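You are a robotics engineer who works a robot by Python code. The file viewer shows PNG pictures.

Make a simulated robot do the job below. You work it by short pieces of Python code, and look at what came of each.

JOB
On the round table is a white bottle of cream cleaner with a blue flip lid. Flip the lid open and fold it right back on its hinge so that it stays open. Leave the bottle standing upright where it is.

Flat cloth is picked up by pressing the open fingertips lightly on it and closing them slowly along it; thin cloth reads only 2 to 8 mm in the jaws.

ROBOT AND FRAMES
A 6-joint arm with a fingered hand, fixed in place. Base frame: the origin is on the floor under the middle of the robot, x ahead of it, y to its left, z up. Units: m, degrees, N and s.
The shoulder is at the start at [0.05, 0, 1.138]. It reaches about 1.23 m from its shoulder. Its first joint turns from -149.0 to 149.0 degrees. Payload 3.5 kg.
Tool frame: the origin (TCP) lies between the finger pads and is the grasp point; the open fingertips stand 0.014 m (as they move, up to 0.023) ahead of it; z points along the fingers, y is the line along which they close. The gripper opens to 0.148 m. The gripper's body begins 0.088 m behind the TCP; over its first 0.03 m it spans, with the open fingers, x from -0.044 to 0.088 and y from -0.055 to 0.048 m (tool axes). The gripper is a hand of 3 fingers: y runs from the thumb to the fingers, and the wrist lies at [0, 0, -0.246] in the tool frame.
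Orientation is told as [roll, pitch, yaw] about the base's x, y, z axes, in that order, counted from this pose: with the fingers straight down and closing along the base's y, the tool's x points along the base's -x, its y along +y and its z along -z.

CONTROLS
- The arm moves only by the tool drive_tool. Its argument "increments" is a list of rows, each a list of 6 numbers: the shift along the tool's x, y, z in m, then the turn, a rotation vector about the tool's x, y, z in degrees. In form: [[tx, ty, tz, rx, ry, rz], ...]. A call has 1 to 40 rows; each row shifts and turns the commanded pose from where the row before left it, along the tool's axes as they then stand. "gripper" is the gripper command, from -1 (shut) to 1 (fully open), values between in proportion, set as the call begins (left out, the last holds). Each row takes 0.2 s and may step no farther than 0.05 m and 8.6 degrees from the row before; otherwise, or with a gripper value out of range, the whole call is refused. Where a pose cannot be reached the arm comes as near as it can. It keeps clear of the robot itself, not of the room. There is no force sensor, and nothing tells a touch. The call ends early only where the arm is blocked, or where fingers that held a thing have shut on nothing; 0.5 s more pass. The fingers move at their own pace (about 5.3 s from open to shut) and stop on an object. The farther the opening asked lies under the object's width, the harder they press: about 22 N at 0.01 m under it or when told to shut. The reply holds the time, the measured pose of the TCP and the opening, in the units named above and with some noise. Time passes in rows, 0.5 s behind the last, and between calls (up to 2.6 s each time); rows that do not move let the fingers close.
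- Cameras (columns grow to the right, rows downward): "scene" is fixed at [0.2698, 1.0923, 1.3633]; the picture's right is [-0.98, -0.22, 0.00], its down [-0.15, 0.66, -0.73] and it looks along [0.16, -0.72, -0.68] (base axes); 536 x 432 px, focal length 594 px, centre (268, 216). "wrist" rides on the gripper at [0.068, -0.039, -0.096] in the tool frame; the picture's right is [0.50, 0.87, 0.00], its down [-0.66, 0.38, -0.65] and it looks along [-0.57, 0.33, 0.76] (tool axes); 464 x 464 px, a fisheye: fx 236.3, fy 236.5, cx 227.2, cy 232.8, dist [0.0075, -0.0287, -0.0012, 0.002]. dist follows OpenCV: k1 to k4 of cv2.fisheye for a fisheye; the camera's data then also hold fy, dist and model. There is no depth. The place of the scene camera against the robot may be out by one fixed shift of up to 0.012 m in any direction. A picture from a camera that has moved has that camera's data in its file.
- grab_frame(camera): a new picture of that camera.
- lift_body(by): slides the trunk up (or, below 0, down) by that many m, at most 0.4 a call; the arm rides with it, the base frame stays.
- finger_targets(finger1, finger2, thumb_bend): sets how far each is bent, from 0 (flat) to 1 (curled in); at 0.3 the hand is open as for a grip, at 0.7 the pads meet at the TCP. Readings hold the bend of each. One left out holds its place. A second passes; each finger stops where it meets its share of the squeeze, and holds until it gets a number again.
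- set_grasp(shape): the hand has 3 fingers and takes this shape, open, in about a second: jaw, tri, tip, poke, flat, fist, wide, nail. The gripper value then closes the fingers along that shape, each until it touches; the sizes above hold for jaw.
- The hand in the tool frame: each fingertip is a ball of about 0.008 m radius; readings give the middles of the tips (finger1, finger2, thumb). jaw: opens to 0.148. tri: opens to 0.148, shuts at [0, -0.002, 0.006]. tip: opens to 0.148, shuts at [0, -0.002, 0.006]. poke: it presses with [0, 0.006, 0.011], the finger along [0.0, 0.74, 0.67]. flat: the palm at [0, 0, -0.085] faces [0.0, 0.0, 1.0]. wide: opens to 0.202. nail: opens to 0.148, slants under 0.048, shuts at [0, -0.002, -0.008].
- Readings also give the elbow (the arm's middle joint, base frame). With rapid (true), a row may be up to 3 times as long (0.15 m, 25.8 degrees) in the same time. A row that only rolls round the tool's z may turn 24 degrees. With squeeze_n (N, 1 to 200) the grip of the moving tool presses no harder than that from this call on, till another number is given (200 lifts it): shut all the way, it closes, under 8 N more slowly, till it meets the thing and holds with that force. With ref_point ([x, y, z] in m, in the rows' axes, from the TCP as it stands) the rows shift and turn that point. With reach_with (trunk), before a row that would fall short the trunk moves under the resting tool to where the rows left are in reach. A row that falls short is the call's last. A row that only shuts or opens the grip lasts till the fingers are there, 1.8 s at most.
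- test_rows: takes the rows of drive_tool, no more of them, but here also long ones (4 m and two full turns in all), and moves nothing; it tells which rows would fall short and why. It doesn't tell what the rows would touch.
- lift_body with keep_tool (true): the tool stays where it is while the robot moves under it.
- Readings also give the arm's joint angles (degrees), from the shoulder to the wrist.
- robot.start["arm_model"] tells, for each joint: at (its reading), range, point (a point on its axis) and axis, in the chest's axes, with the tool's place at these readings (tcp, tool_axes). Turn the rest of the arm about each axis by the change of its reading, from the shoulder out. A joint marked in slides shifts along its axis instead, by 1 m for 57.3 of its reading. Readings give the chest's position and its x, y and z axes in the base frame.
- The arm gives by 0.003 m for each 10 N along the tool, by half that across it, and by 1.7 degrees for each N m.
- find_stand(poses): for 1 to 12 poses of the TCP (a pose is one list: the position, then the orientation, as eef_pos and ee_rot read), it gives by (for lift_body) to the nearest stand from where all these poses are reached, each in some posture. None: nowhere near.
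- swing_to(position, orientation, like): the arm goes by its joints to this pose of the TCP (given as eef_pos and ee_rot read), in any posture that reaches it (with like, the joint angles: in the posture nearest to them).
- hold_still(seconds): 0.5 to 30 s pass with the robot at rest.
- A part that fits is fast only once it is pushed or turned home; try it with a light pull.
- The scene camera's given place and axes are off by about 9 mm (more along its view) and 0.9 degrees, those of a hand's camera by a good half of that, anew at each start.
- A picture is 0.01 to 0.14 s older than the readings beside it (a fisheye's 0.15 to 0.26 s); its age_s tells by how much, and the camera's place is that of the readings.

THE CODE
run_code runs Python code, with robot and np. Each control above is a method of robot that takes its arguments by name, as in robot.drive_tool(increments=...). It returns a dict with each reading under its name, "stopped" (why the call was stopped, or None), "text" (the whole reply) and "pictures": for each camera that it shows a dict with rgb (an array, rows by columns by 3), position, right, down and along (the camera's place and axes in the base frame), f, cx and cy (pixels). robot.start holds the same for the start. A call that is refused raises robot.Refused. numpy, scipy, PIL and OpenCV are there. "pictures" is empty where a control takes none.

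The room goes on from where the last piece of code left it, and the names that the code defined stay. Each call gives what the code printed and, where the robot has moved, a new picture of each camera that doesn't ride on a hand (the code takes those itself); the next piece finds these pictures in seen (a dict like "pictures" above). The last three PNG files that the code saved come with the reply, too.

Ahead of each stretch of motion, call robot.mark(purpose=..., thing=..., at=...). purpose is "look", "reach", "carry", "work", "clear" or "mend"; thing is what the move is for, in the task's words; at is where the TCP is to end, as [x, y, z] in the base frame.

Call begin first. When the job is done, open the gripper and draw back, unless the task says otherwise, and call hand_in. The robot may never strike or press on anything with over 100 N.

Request:
begin()

```text
The code runs in /workdir/runs/start0.
t: 0.0
eef_pos: [0.1619, 0.7095, 0.8913]
ee_rot: [0.1, -0.1, 0.0]
width: 0.1481
shape: jaw
bend: [0.3, 0.3, 0.3]
fingertips: [[0.0709, 0.0414, 0.0059], [-0.071, 0.0408, 0.0055], [-0.0004, -0.082, 0.0066]]
joint angles: [-81.0, 0.0, 7.8, 8.1, 0.0, -90.0, -9.0]
elbow: [0.148, 0.6107, 1.1405]
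trunk travel left (down, up): [-0.653, 0.317]
chest position: [-0.0005, 0.0011, 1.1382]
chest axes: [[1.0, 0.0, 0.0], [0.0, 1.0, -0.0002], [0.0, 0.0002, 1.0]]
at 0 s; pictures: scene
```

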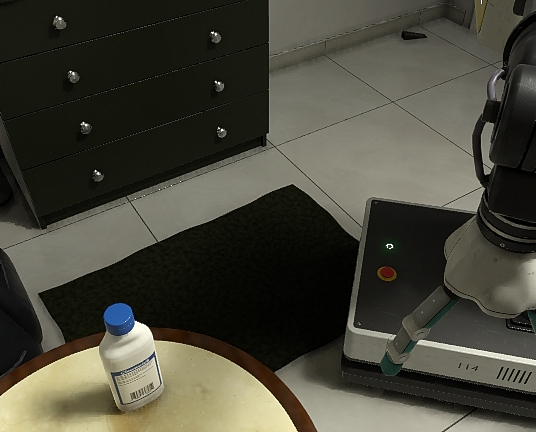

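```python
from PIL import Image
import json
print({k:v for k,v in robot.start.items() if k not in('pictures','text')})
s=robot.grab_frame(camera='scene'); w=robot.grab_frame(camera='wrist')
S=s['pictures']['scene']; W=w['pictures']['wrist']
print({k:v for k,v in S.items() if k!='rgb'});print({k:v for k,v in W.items() if k!='rgb'})
Image.fromarray(S['rgb']).crop((70,285,200,425)).resize((910,980),Image.BICUBIC).save('a.png')
Image.fromarray(W['rgb']).resize((928,928),Image.BICUBIC).save('b.png')
```

```text
{'stopped': None, 't': 0.0, 'eef_pos': [0.1619, 0.7095, 0.8913], 'ee_rot': [0.1, -0.1, 0.0], 'width': 0.1481, 'shape': 'jaw', 'bend': [0.3, 0.3, 0.3], 'fingertips': [[0.0709, 0.0414, 0.0059], [-0.071, 0.0408, 0.0055], [-0.0004, -0.082, 0.0066]], 'joint angles': [-81.0, 0.0, 7.8, 8.1, 0.0, -90.0, -9.0], 'elbow': [0.148, 0.6107, 1.1405], 'trunk travel left (down, up)': [-0.653, 0.317], 'chest position': [-0.0005, 0.0011, 1.1382], 'chest axes': [[1.0, 0.0, 0.0], [0.0, 1.0, -0.0002], [0.0, 0.0002, 1.0]], 'arm_model': {'at': [-81.04, 0.0, 7.81, 8.1, 0.0, -90.0, -8.96], 'range': [[-147.0, 147.0], [0.0, 0.0], [0.0, 16.0], [0.0, 16.0], [-164.0, 164.0], [-115.0, 115.0], [-172.0, 172.0]], 'point': [[0.05, -0.0002, -0.1099], [0.05, -0.0002, 0.0001], [0.1211, 0.4505, 0.0002], [0.1463, 0.6099, 0.0002], [0.1463, 0.6099, 0.0002], [0.1618, 0.7087, 0.0002], [0.1618, 0.7087, -0.0648]], 'axis': [[0.0, 0.0002, -1.0], [0.0, 0.0, 0.0], [0.1558, 0.9878, 0.0002], [0.1558, 0.9878, 0.0002], [0.1558, 0.9878, 0.0002], [0.9878, -0.1558, 0.0], [0.0, 0.0001, -1.0]], 'slides': [False, False, True, True, False, False, False], 'tcp': [0.1619, 0.7087, -0.2455], 'tool_axes': [[-1.0, 0.0, 0.0], [0.0, 1.0, 0.0001], [0.0, 0.0001, -1.0]]}}
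{'position': array([0.2698, 1.0923, 1.3633]), 'right': array([-0.9758, -0.2189,  0.    ]), 'down': array([-0.1484,  0.6618, -0.7349]), 'along': array([ 0.1608, -0.717 , -0.6782]), 'f': 593.5, 'cx': 268.0, 'cy': 216.0, 'age_s': 0.095}
{'position': array([0.0954, 0.6696, 0.9902]), 'right': array([-0.5004,  0.8658, -0.0012]), 'down': array([0.6549, 0.3794, 0.6535]), 'along': array([ 0.5663,  0.3262, -0.7569]), 'f': 236.3, 'cx': 227.2, 'cy': 232.8, 'fy': 236.5, 'dist': array([ 0.0075, -0.0287, -0.0012,  0.002 ]), 'model': 'fisheye', 'age_s': 0.238}
at 0 s; pictures: a.png, b.png
```

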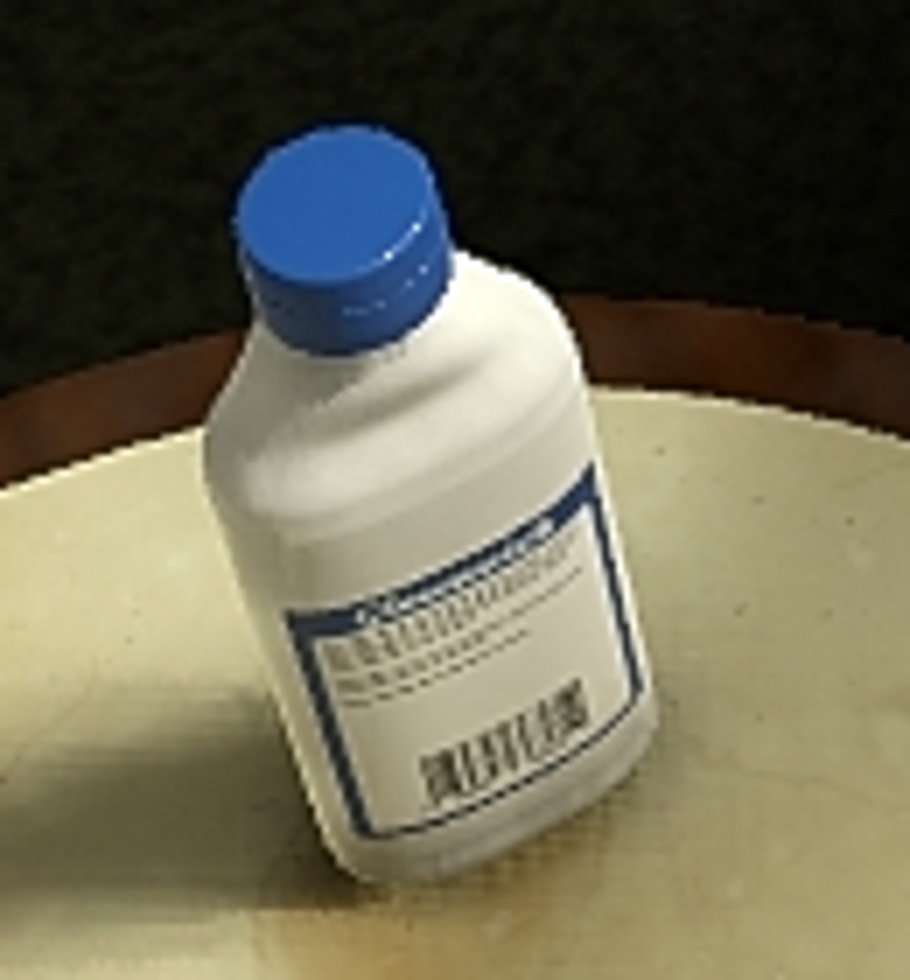

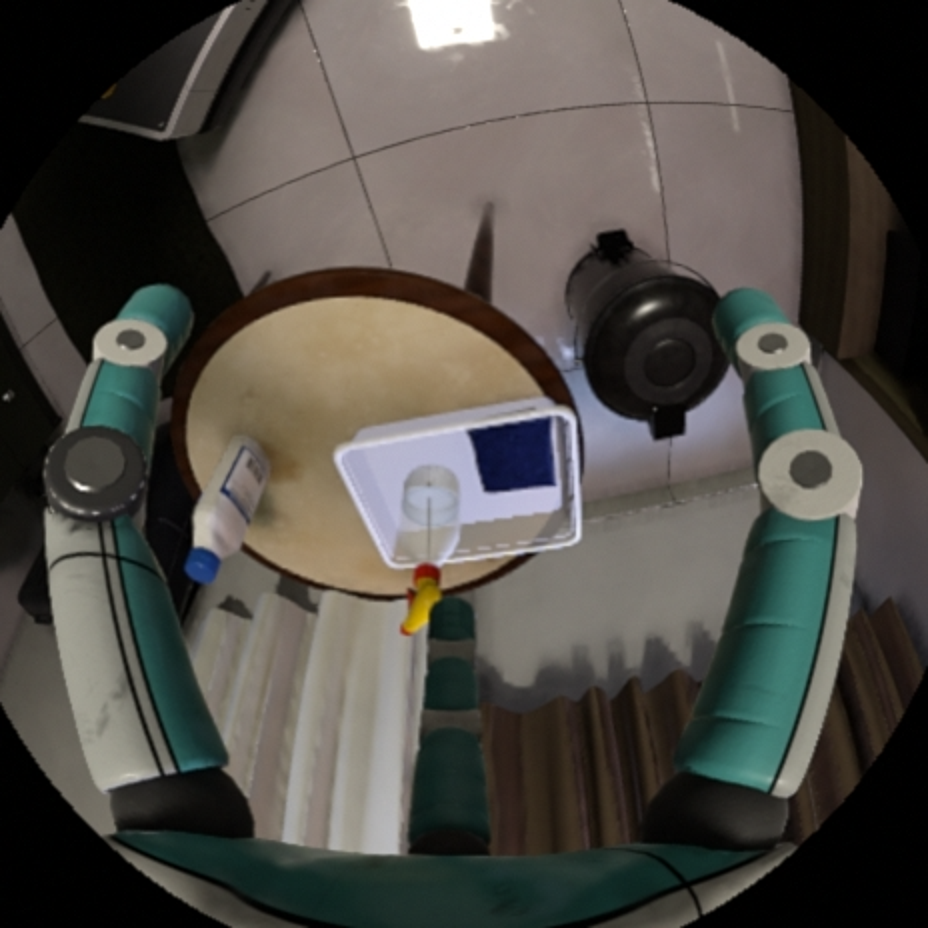

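```python
import cv2
from scipy.spatial.transform import Rotation as Rot
def ray(P,u,v):
    if P.get('model')=='fisheye':
        K=np.array([[P['f'],0,P['cx']],[0,P['fy'],P['cy']],[0,0,1.]])
        x=(u-P['cx'])/P['f'];y=(v-P['cy'])/P['fy'];td=np.hypot(x,y);t=td;k=P['dist']
        for _ in range(30): t=td/(1+k[0]*t**2+k[1]*t**4+k[2]*t**6+k[3]*t**8)
        d=np.array([np.sin(t)*x/td,np.sin(t)*y/td,np.cos(t)])
    else:
        d=np.array([(u-P['cx'])/P['f'],(v-P['cy'])/P['f'],1]);d/=np.linalg.norm(d)
    return np.array(P['position']),d[0]*P['right']+d[1]*P['down']+d[2]*P['along']
def proj(P,X):
    X=np.atleast_2d(X)-P['position'];x=X@P['right'];y=X@P['down'];z=X@P['along']
    if P.get('model')=='fisheye':
        r=np.hypot(x,y);t=np.arctan2(r,z);k=P['dist'];td=t*(1+k[0]*t**2+k[1]*t**4+k[2]*t**6+k[3]*t**8)
        return np.c_[P['cx']+P['f']*td*x/r,P['cy']+P['fy']*td*y/r]
    return np.c_[P['cx']+P['f']*x/z,P['cy']+P['f']*y/z]
def tri(rs):
    A=np.zeros((3,3));b=np.zeros(3)
    for o,d in rs:
        d=d/np.linalg.norm(d);M=np.eye(3)-np.outer(d,d);A+=M;b+=M@o
    X=np.linalg.solve(A,b)
    return X,[np.linalg.norm(np.cross(X-o,d)) for o,d in rs]
def crop(P,box,k,name):
    im=Image.fromarray(P['rgb']).crop(box);im=im.resize((im.width*k,im.height*k),Image.BICUBIC);im.save(name)
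S0,W0=S,W
print(tri([ray(S,70+337/7-.5,285+205/7-.5),ray(W,100,284)]))
print(tri([ray(S,70+520/7-.5,285+760/7-.5),ray(W,127,233.5)]))
crop(W,(80,205,150,300),10,'b.png')
# average frames
def avg(cam,n=12):
    ps=[robot.grab_frame(camera=cam)['pictures'][cam] for _ in range(n)]
    P=dict(ps[-1]);P['rgb']=np.mean([p['rgb'].astype(float) for p in ps],0).round().astype(np.uint8)
    for k in('position','right','down','along'):P[k]=np.mean([p[k] for p in ps],0)
    return P
S=avg('scene');print(robot.grab_frame(camera='scene').get('t'))
crop(S,(95,295,145,345),18,'a.png')
for rows in ([[0,0,0.05,0,0,0]],[[0,0,0.15,0,0,0]],[[0,0,-0.15,0,0,0]],[[-0.35,-0.1,0,0,0,0]]):
    print(robot.test_rows(increments=rows)['text'])
```

```text
(array([0.59452393, 0.62238241, 0.69574036]), [np.float64(0.007335130565555503), np.float64(0.007335587352275383)])
(array([0.5769297 , 0.63825889, 0.52275653]), [np.float64(0.010404130415318569), np.float64(0.010404663535801316)])
None
would fall short: row 1 (row 1: the arm can't take that pose from this posture; short by 0.05 m and 0.0 degrees; the last pose is in reach with the trunk moved by -0.05 m; with reach_with the robot looks for a place from which the rows are in reach)
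fingertips at the last pose, as now bent (base frame): [[0.091, 0.75, 0.836], [0.233, 0.75, 0.836], [0.162, 0.627, 0.836]]
would fall short: row 1 (row 1: the arm can't take that pose from this posture; short by 0.15 m and 0.0 degrees; the last pose is in reach with the trunk moved by -0.15 m; with reach_with the robot looks for a place from which the rows are in reach)
fingertips at the last pose, as now bent (base frame): [[0.091, 0.75, 0.736], [0.233, 0.75, 0.736], [0.162, 0.627, 0.736]]
would fall short: row 1 (row 1: the arm can't take that pose from this posture; short by 0.15 m and 0.0 degrees; the last pose is in reach with the trunk moved by 0.15 m; with reach_with the robot looks for a place from which the rows are in reach)
fingertips at the last pose, as now bent (base frame): [[0.091, 0.75, 1.036], [0.233, 0.75, 1.036], [0.162, 0.627, 1.036]]
every row is in reach
fingertips at the last pose, as now bent (base frame): [[0.441, 0.65, 0.886], [0.583, 0.65, 0.886], [0.512, 0.527, 0.886]]
at 0 s; pictures: scene, b.png, a.png
```

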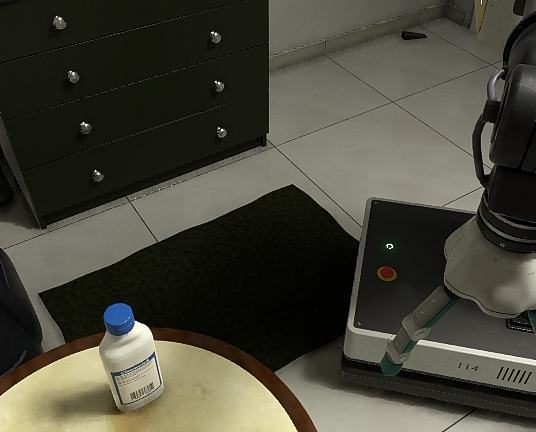

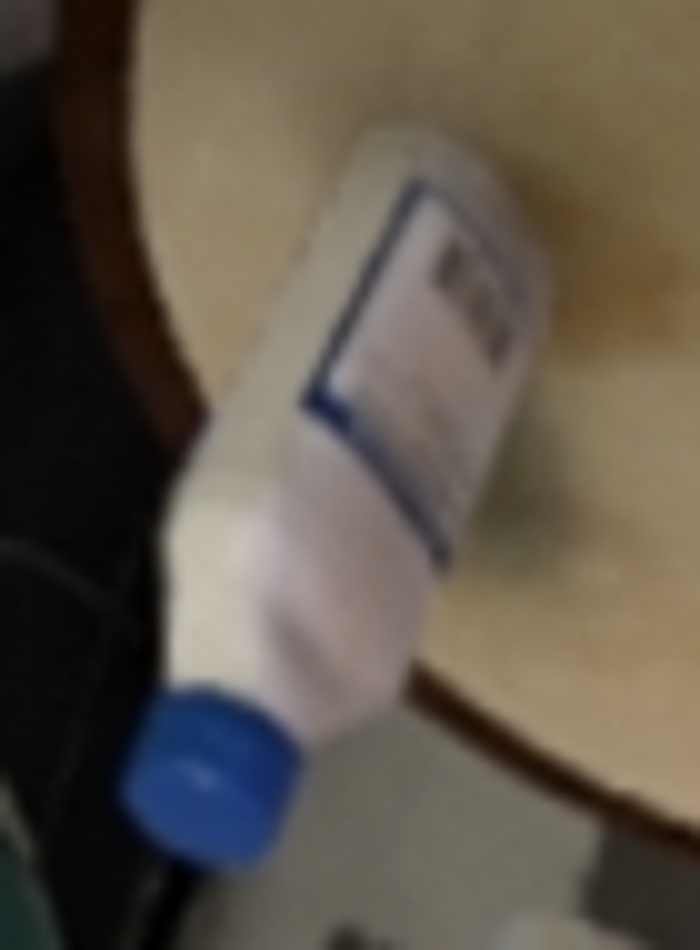

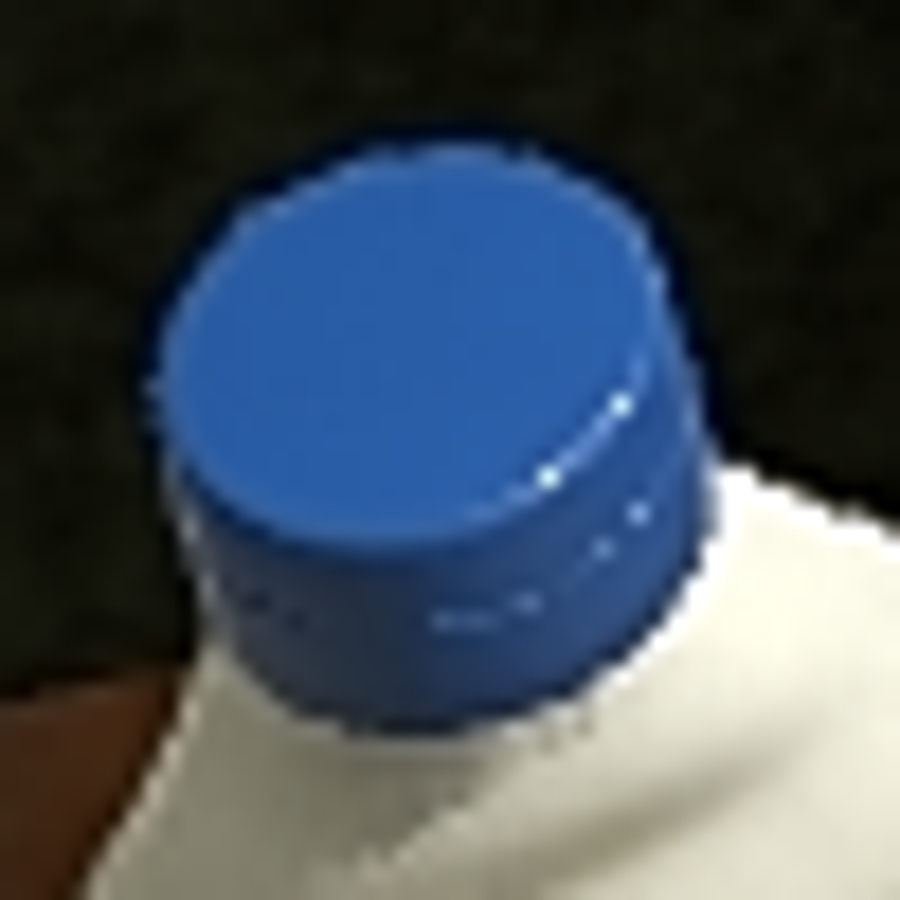

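```python
def onz(P,u,v,z):
    o,d=ray(P,u,v);return o+d*(z-o[2])/d[2]
a=onz(S0,70+288/7,285+612/7,0.6);b=onz(S0,70+595/7,285+465/7,0.6);print(a,b,np.degrees(np.arctan2(*(a-b)[[1,0]])))
R0=np.diag([-1.,1,-1])
def Rof(rpy): return Rot.from_euler('xyz',rpy,degrees=True).as_matrix()@R0
def rpyof(R): return Rot.from_matrix(R@R0.T).as_euler('xyz',degrees=True)
cmd={'p':np.array(robot.start['eef_pos']),'R':Rof([0,0,0])}
def rows_for(poses,p=None,R=None):
    p=cmd['p'] if p is None else p;R=cmd['R'] if R is None else R;rows=[]
    for q,Q in poses:
        rows.append([float(x) for x in np.r_[R.T@(q-p),Rot.from_matrix(R.T@Q).as_rotvec(degrees=True)]]);p,R=q,Q
    return rows
def line(p1,R1,n,p0=None,Ra=None,ease=True):
    p0=cmd['p'] if p0 is None else p0;Ra=cmd['R'] if Ra is None else Ra
    w0=p0-0.246*Ra[:,2];w1=p1-0.246*R1[:,2];rv=Rot.from_matrix(Ra.T@R1).as_rotvec();out=[]
    for i in range(1,n+1):
        s=i/n
        if ease:s=0.5*s+0.5*(3*s*s-2*s**3)
        R=Ra@Rot.from_rotvec(rv*s).as_matrix();out.append((w0+(w1-w0)*s+0.246*R[:,2],R))
    return out
def show(r):
    print({k:r.get(k) for k in('stopped','t','eef_pos','ee_rot','width','bend','fingertips','joint angles','chest position')})
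def run(poses,**kw):
    global last
    last=robot.drive_tool(increments=rows_for(poses),**kw);cmd['p'],cmd['R']=poses[-1];show(last);return last
def lift(by,**kw):
    global last
    last=robot.lift_body(by=float(by),**kw);cmd['p']=cmd['p']+[0,0,by];show(last);return last
robot.mark(purpose='reach',thing='blue flip lid of the bottle',at=[0.585,0.615,0.79])
run(line(np.array([0.585,0.615,cmd['p'][2]]),cmd['R'],12))
W1=avg('wrist',6)
lift(-0.10)
W2=avg('wrist',6)
crop(W1,(0,0,464,464),2,'a.png');crop(W2,(0,0,464,464),2,'b.png')
```

```text
[0.60210409 0.66795663 0.6       ] [0.55199063 0.61918549 0.6       ] 44.22227525343307
{'stopped': None, 't': 2.9, 'eef_pos': [0.5849, 0.6148, 0.8926], 'ee_rot': [0.1, 0.0, 0.0], 'width': 0.1481, 'bend': [0.3, 0.3, 0.3], 'fingertips': [[0.0709, 0.0414, 0.0059], [-0.071, 0.0408, 0.0055], [-0.0004, -0.082, 0.0066]], 'joint angles': [-48.9, 0.0, 10.6, 10.9, 0.1, -90.1, -41.1], 'chest position': [-0.0005, 0.0011, 1.1382]}
{'stopped': None, 't': 4.6, 'eef_pos': [0.5858, 0.6153, 0.7916], 'ee_rot': [0.1, -0.1, 0.0], 'width': 0.1481, 'bend': [0.3, 0.3, 0.3], 'fingertips': [[0.0709, 0.0414, 0.0059], [-0.071, 0.0408, 0.0055], [-0.0004, -0.082, 0.0066]], 'joint angles': [-49.0, 0.0, 10.6, 10.9, 0.0, -90.0, -41.0], 'chest position': [-0.0005, -0.0004, 1.0379]}
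at 5 s; pictures: scene, a.png, b.png
```

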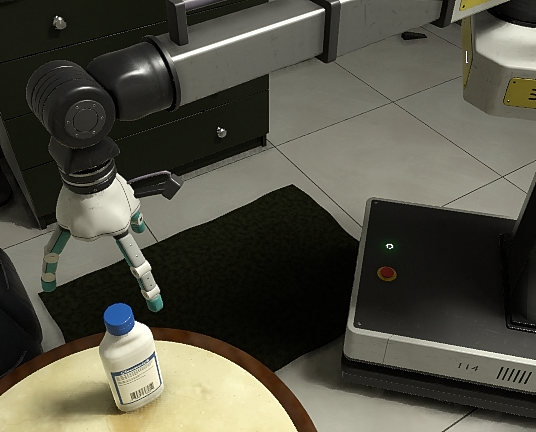

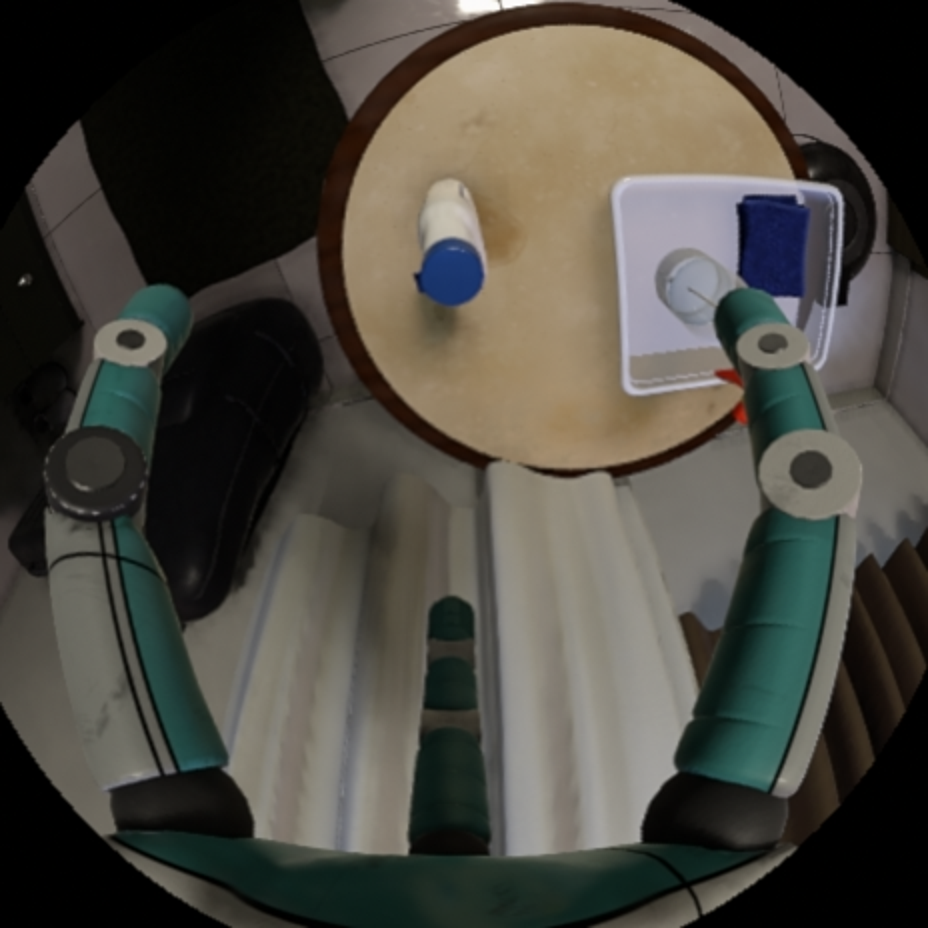

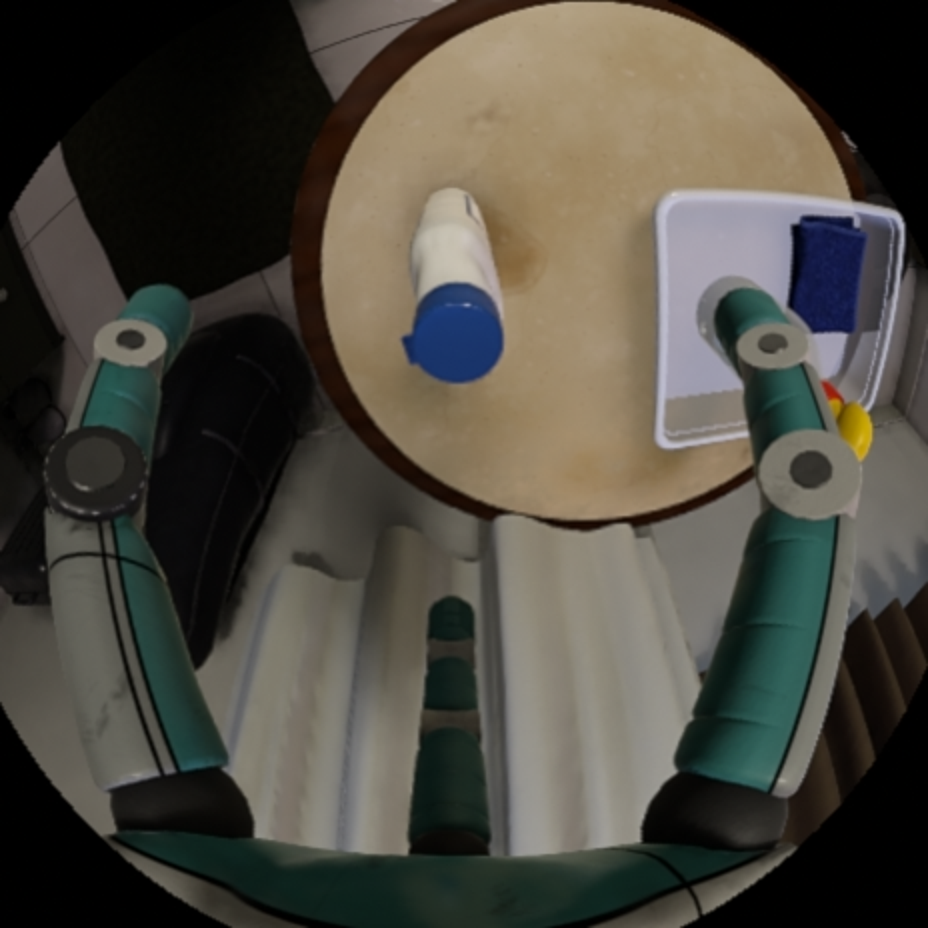

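```python
W2=avg('wrist',20);S2=avg('scene',6)
def cropg(P,box,k,name,g=0.6):
    a=(255*(P['rgb']/255.)**g).astype(np.uint8)
    im=Image.fromarray(a).crop(box);im=im.resize((im.width*k,im.height*k),Image.LANCZOS);im.save(name)
cropg(W2,(192,130,262,200),14,'a.png');cropg(W1,(198,108,252,162),18,'b.png');cropg(S2,(20,150,200,350),5,'c.png',0.8)
```

```text
at 5 s; pictures: a.png, b.png, c.png
```

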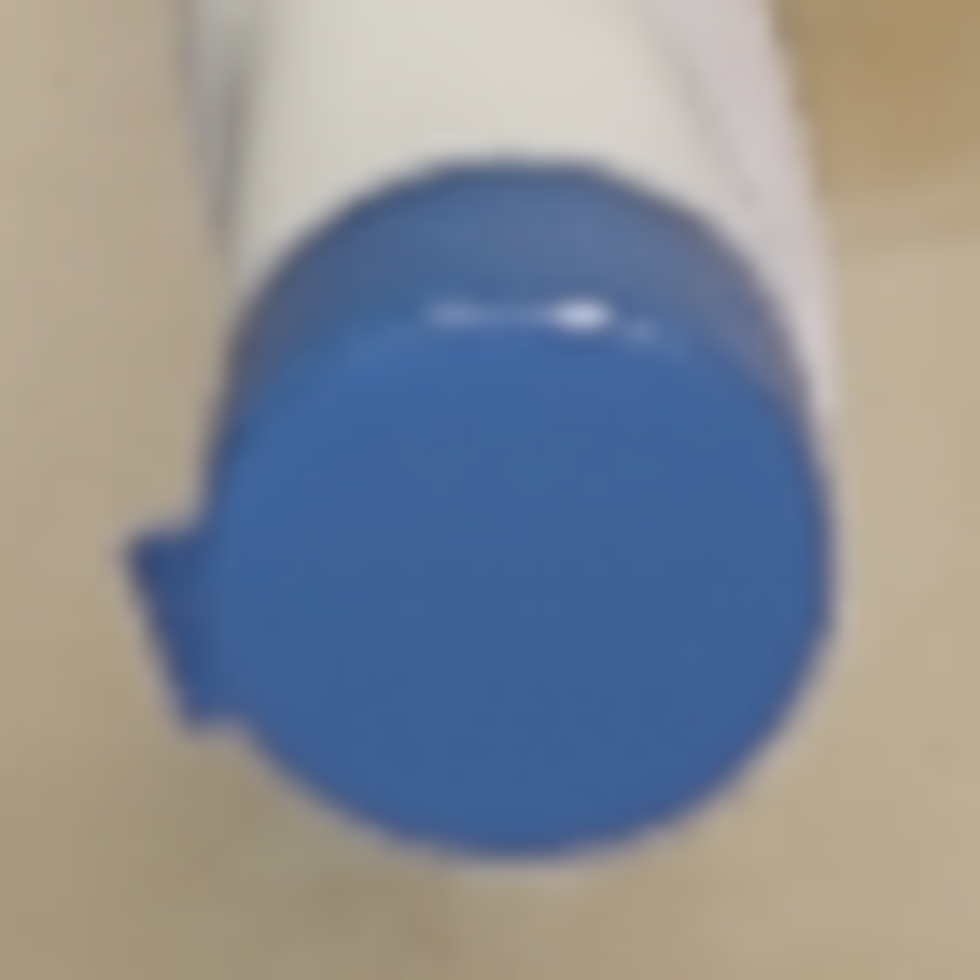

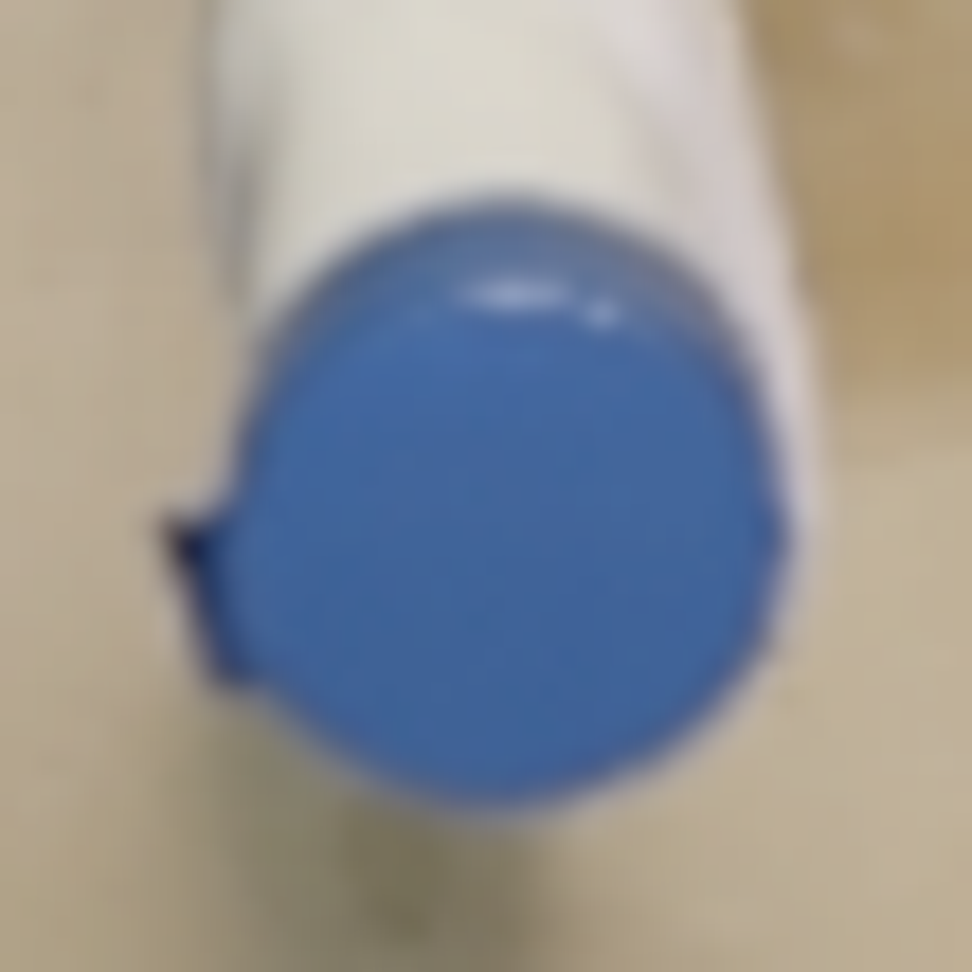

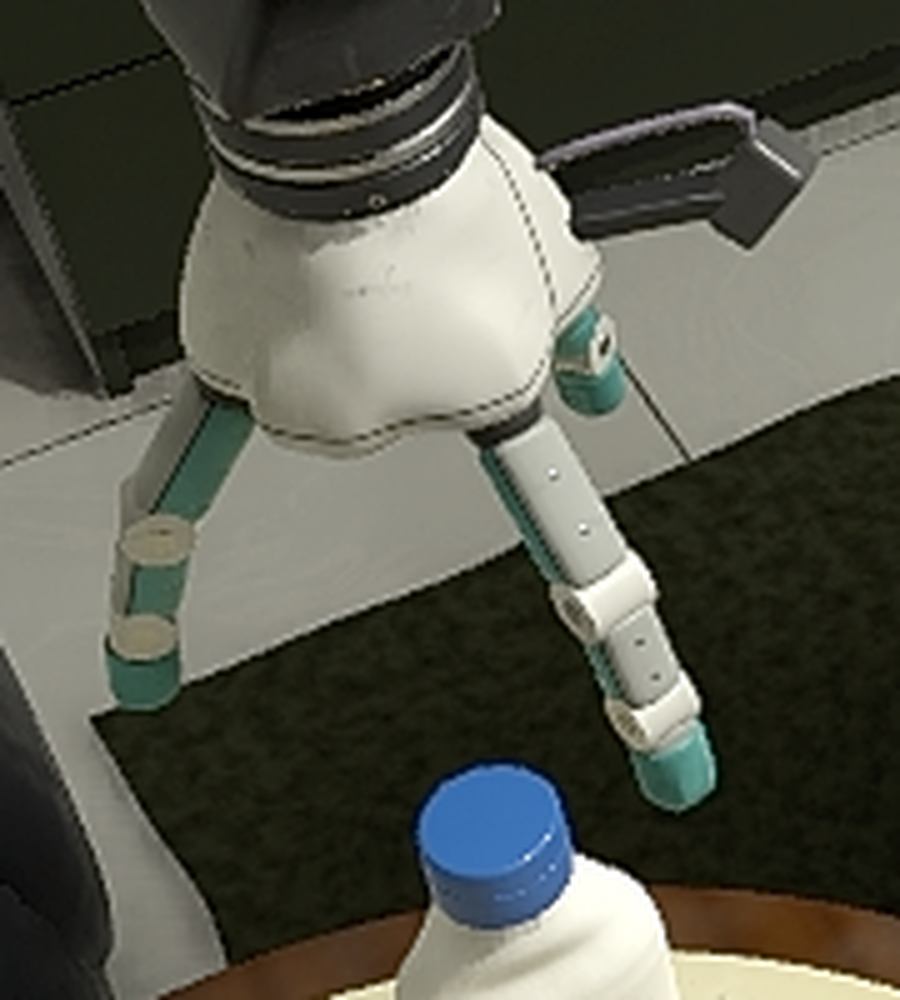

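```python
from scipy.optimize import least_squares
from scipy.spatial import ConvexHull
from scipy import ndimage as ndi
def blue_contour(P,c,half,k=6):
    x0,y0=int(c[0]-half),int(c[1]-half)
    a=P['rgb'][y0:y0+2*half,x0:x0+2*half].astype(np.float32)
    a=cv2.resize(a,None,fx=k,fy=k,interpolation=cv2.INTER_CUBIC)
    m=((a[...,2]-a[...,0])>14).astype(np.uint8)
    cs,_=cv2.findContours(m,cv2.RETR_EXTERNAL,cv2.CHAIN_APPROX_NONE)
    c=max(cs,key=cv2.contourArea)[:,0,:].astype(float)
    # refine on the red channel's gradient
    cs=ndi.gaussian_filter1d(c,6,axis=0,mode='wrap');t=np.roll(cs,-3,0)-np.roll(cs,3,0);t/=np.linalg.norm(t,axis=1)[:,None];n=np.c_[t[:,1],-t[:,0]]
    L=a@np.array([.3,.59,.11],np.float32);out=[];ss=np.arange(-2*k,2*k+1)
    for p,nn in zip(cs[::k],n[::k]):
        q=p+ss[:,None]*nn;v=ndi.map_coordinates(L,[q[:,1],q[:,0]],order=1);g=np.abs(ndi.gaussian_filter1d(v,2,order=1));out.append(q[np.argmax(g)])
    return (np.array(out)+.5)/k-.5+[x0,y0]
def sdist(pts,poly):
    h=ConvexHull(poly);return (pts@h.equations[:,:2].T+h.equations[:,2]).max(1)
def corr(P,d):
    A=np.c_[P['right'],P['down'],P['along']];U,_,Vt=np.linalg.svd(A);A=U@Vt
    Q=dict(P);Q['position']=P['position']+A@d[:3];B=A@Rot.from_rotvec(d[3:]).as_matrix()
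    Q['right'],Q['down'],Q['along']=B.T;return Q
an=np.linspace(0,2*np.pi,90,endpoint=False)
def cyl(x):
    c=np.c_[x[0]+x[3]*np.cos(an),x[1]+x[3]*np.sin(an)]
    return np.r_[np.c_[c,np.full(len(an),x[2])],np.c_[c,np.full(len(an),x[2]-x[4])]]
views=[(W0,blue_contour(W0,(101,282),16),'w'),(W1,blue_contour(W1,(225,135),27),'w'),(W2,blue_contour(W2,(227,165),36),'w'),(S2,blue_contour(S2,(119,319),24),'s')]
def res(x):
    r=[]
    for P,c,k in views:
        Q=corr(P,x[5:11] if k=='w' else x[11:17]);r.append(sdist(c,proj(Q,cyl(x)))/0.4)
    return np.concatenate(r)
def pri(x): return np.r_[x[5:8]/.003,x[8:11]/.006,x[11:14]/.008,x[14:17]/.01]*2
def rob(r): return np.sign(r)*np.sqrt(np.log1p(r*r))
x0=np.r_[.59,.62,.695,.02,.025,np.zeros(12)]
f=least_squares(lambda x:np.r_[res(x),pri(x)],x0,x_scale=.001,loss='soft_l1')
f=least_squares(lambda x:np.r_[rob(res(x)),pri(x)],f.x,x_scale=.001);X=f.x
print(X.round(4),np.median(np.abs(res(X)))*.4)
Q=corr(W2,X[5:11])
for z in (0.005,0.01):
    a=onz(Q,192+122/14-.5,130+545/14-.5,X[2]-z);b=onz(Q,192+190/14-.5,130+738/14-.5,X[2]-z);m=(a+b)/2-X[:3]
    print(np.linalg.norm(a-b),np.hypot(*m[:2]),np.degrees(np.arctan2(m[1],m[0])),np.degrees(np.arctan2(*(b-a)[[1,0]])))
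print(robot.test_rows(increments=[[0,0,0.004,0,0,0]])['text'])
print(robot.test_rows(increments=[[0,0,0.01,0,0,0]])['text'])
```

```text
[ 5.949e-01  6.242e-01  6.991e-01  2.050e-02  2.280e-02 -2.000e-04
 -7.000e-04  9.000e-04  5.400e-03  1.600e-02  1.600e-03  6.000e-04
 -5.000e-03 -6.200e-03  4.600e-03 -9.000e-04  1.200e-03] 0.28165353285181993
0.014759495565982396 0.024071957414562303 -43.61457855071689 44.97395915307268
0.015138782008964296 0.02534542743292625 -38.509025226651765 44.973959153072315
would fall short: row 1 (row 1: the arm can't take that pose from this posture; short by 0.004 m and 0.0 degrees; no clear posture reaches the last pose from here; with reach_with the robot looks for a place from which the rows are in reach)
fingertips at the last pose, as now bent (base frame): [[0.514, 0.656, 0.782], [0.656, 0.656, 0.782], [0.585, 0.533, 0.782]]
would fall short: row 1 (row 1: the arm can't take that pose from this posture; short by 0.01 m and 0.0 degrees; no clear posture reaches the last pose from here; with reach_with the robot looks for a place from which the rows are in reach)
fingertips at the last pose, as now bent (base frame): [[0.514, 0.656, 0.776], [0.656, 0.656, 0.776], [0.585, 0.533, 0.776]]
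at 5 s; pictures: scene
```

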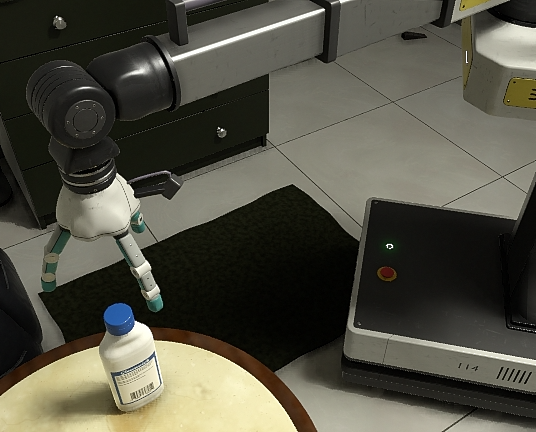

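```python
robot.mark(purpose='reach',thing='blue flip lid of the bottle',at=[0.595,0.624,0.73])
r3=run(line(np.array([0.595,0.624,cmd['p'][2]]),Rof([0,0,45]),10),gripper=0.0)
W3=avg('wrist',10);S3=avg('scene',4)
r4=lift(-0.062)
W4=avg('wrist',20);S4=avg('scene',4)
cropg(W4,(0,0,464,464),2,'a.png',0.8);cropg(W4,(150,140,300,290),6,'b.png');cropg(S4,(40,180,200,350),6,'c.png',0.8)
```

```text
{'stopped': None, 't': 7.0, 'eef_pos': [0.5943, 0.6234, 0.7923], 'ee_rot': [-0.1, 0.2, 45.2], 'width': 0.0739, 'bend': [0.5, 0.5, 0.5], 'fingertips': [[0.0388, 0.0219, 0.0059], [-0.0387, 0.0221, 0.0061], [0.0, -0.0457, 0.0063]], 'joint angles': [-48.9, 0.0, 11.0, 11.3, 0.0, -90.2, -86.3], 'chest position': [-0.0005, -0.0004, 1.038]}
{'stopped': None, 't': 8.3, 'eef_pos': [0.5951, 0.6247, 0.7298], 'ee_rot': [0.1, 0.2, 45.2], 'width': 0.0739, 'bend': [0.5, 0.5, 0.5], 'fingertips': [[0.0388, 0.0219, 0.0059], [-0.0387, 0.0221, 0.0061], [0.0, -0.0457, 0.0063]], 'joint angles': [-48.9, 0.0, 11.0, 11.3, 0.0, -90.1, -86.3], 'chest position': [-0.0002, 0.001, 0.976]}
at 8 s; pictures: scene, a.png, b.png, c.png
```

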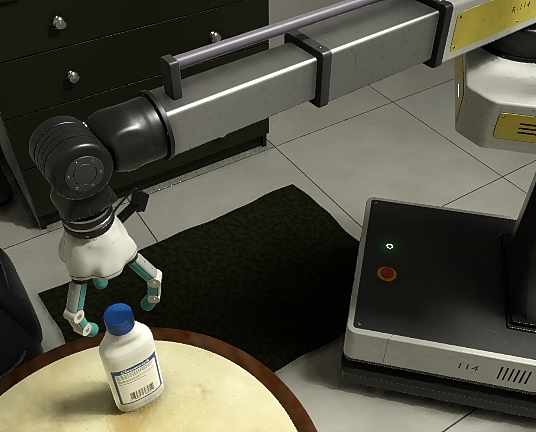

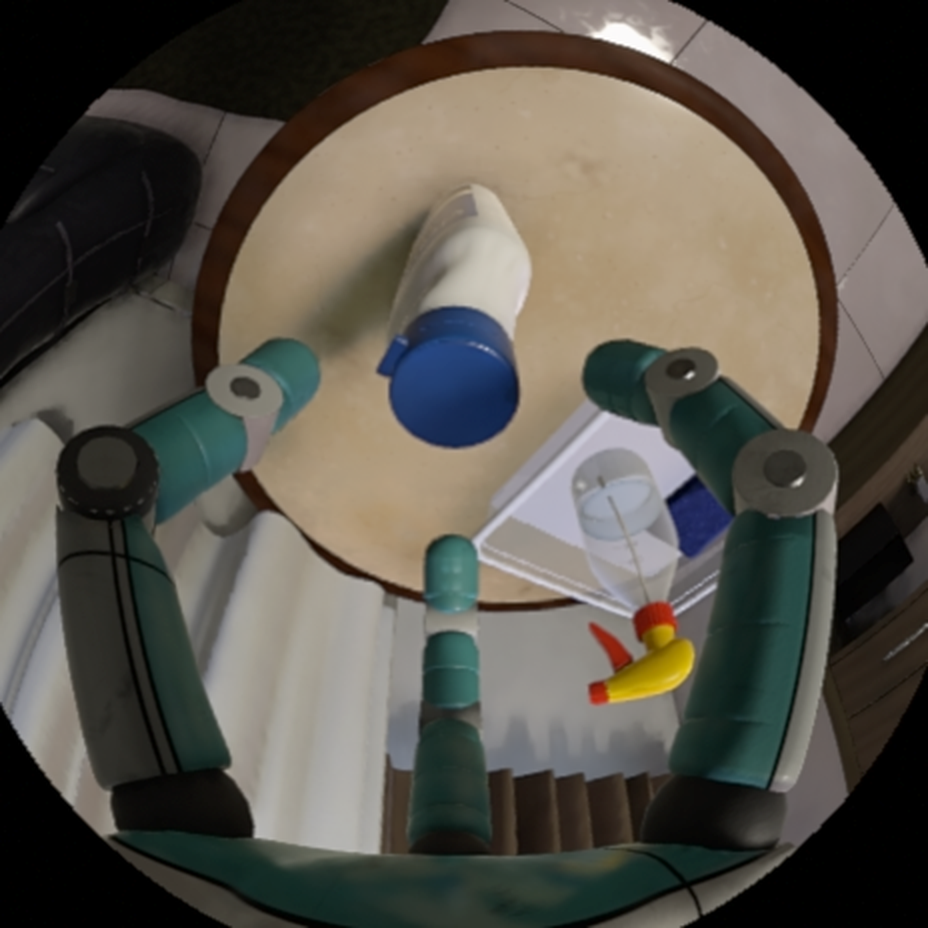

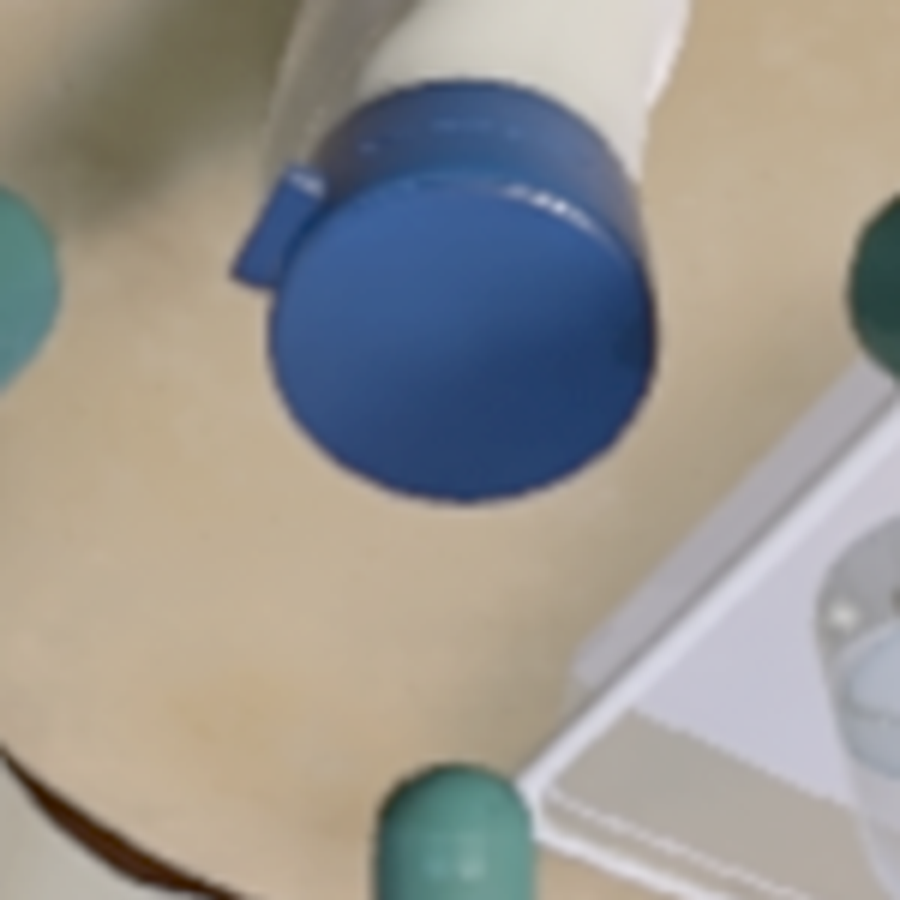

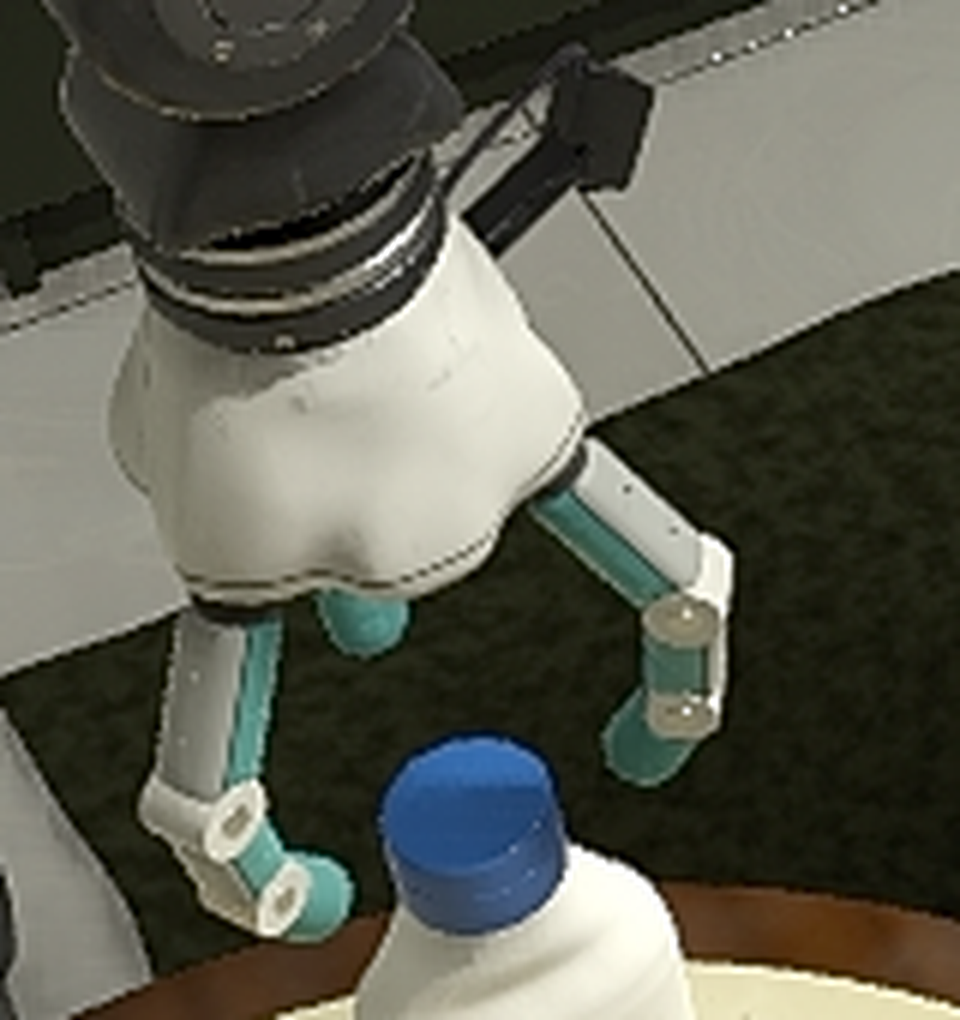

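```python
def cc(P,k='w'): return proj(corr(P,X[5:11] if k=='w' else X[11:17]),X[:3]-[0,0,.01])[0]
views+= [(W3,blue_contour(W3,cc(W3),38),'w'),(W4,blue_contour(W4,cc(W4),48),'w')]
f=least_squares(lambda x:np.r_[res(x),pri(x)],X,x_scale=.001,loss='soft_l1')
f=least_squares(lambda x:np.r_[rob(res(x)),pri(x)],f.x,x_scale=.001);X=f.x
print(X.round(4),np.median(np.abs(res(X)))*.4)
def tipsw(r): return np.array(r['eef_pos'])+np.array(r['fingertips'])@Rof(r['ee_rot']).T
def ball(P,c,r=0.008):
    d=c-P['position'];d/=np.linalg.norm(d);u=np.cross(d,[1,0.1,0]);u/=np.linalg.norm(u);v=np.cross(d,u)
    return proj(P,c+r*(np.outer(np.cos(an),u)+np.outer(np.sin(an),v)))
def over(P,box,k,name,curves,g=0.6):
    a=(255*(P['rgb']/255.)**g).astype(np.uint8)
    im=Image.fromarray(a).crop(box);a=np.array(im.resize((im.width*k,im.height*k),Image.LANCZOS))
    for c in curves:
        for p in c: cv2.circle(a,tuple(int(round(t)) for t in (p-box[:2]+.5)*k-.5),1,(255,0,0),-1)
    Image.fromarray(a).save(name)
Q=corr(W4,X[5:11]);over(W4,(100,130,360,320),5,'a.png',[proj(Q,cyl(X))]+[ball(Q,c) for c in tipsw(r4)])
Q=corr(S4,X[11:17]);over(S4,(60,260,170,350),10,'b.png',[proj(Q,cyl(X))]+[ball(Q,c) for c in tipsw(r4)])
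cropg(W4,(183,148,243,198),18,'c.png')
```

```text
[ 5.947e-01  6.203e-01  7.072e-01  1.960e-02  2.330e-02  1.100e-03
  1.600e-03  1.400e-03  9.800e-03 -1.200e-03 -1.390e-02 -3.100e-03
 -6.400e-03  7.300e-03  9.500e-03 -4.000e-04  1.600e-03] 0.23384649973206706
at 8 s; pictures: a.png, b.png, c.png
```

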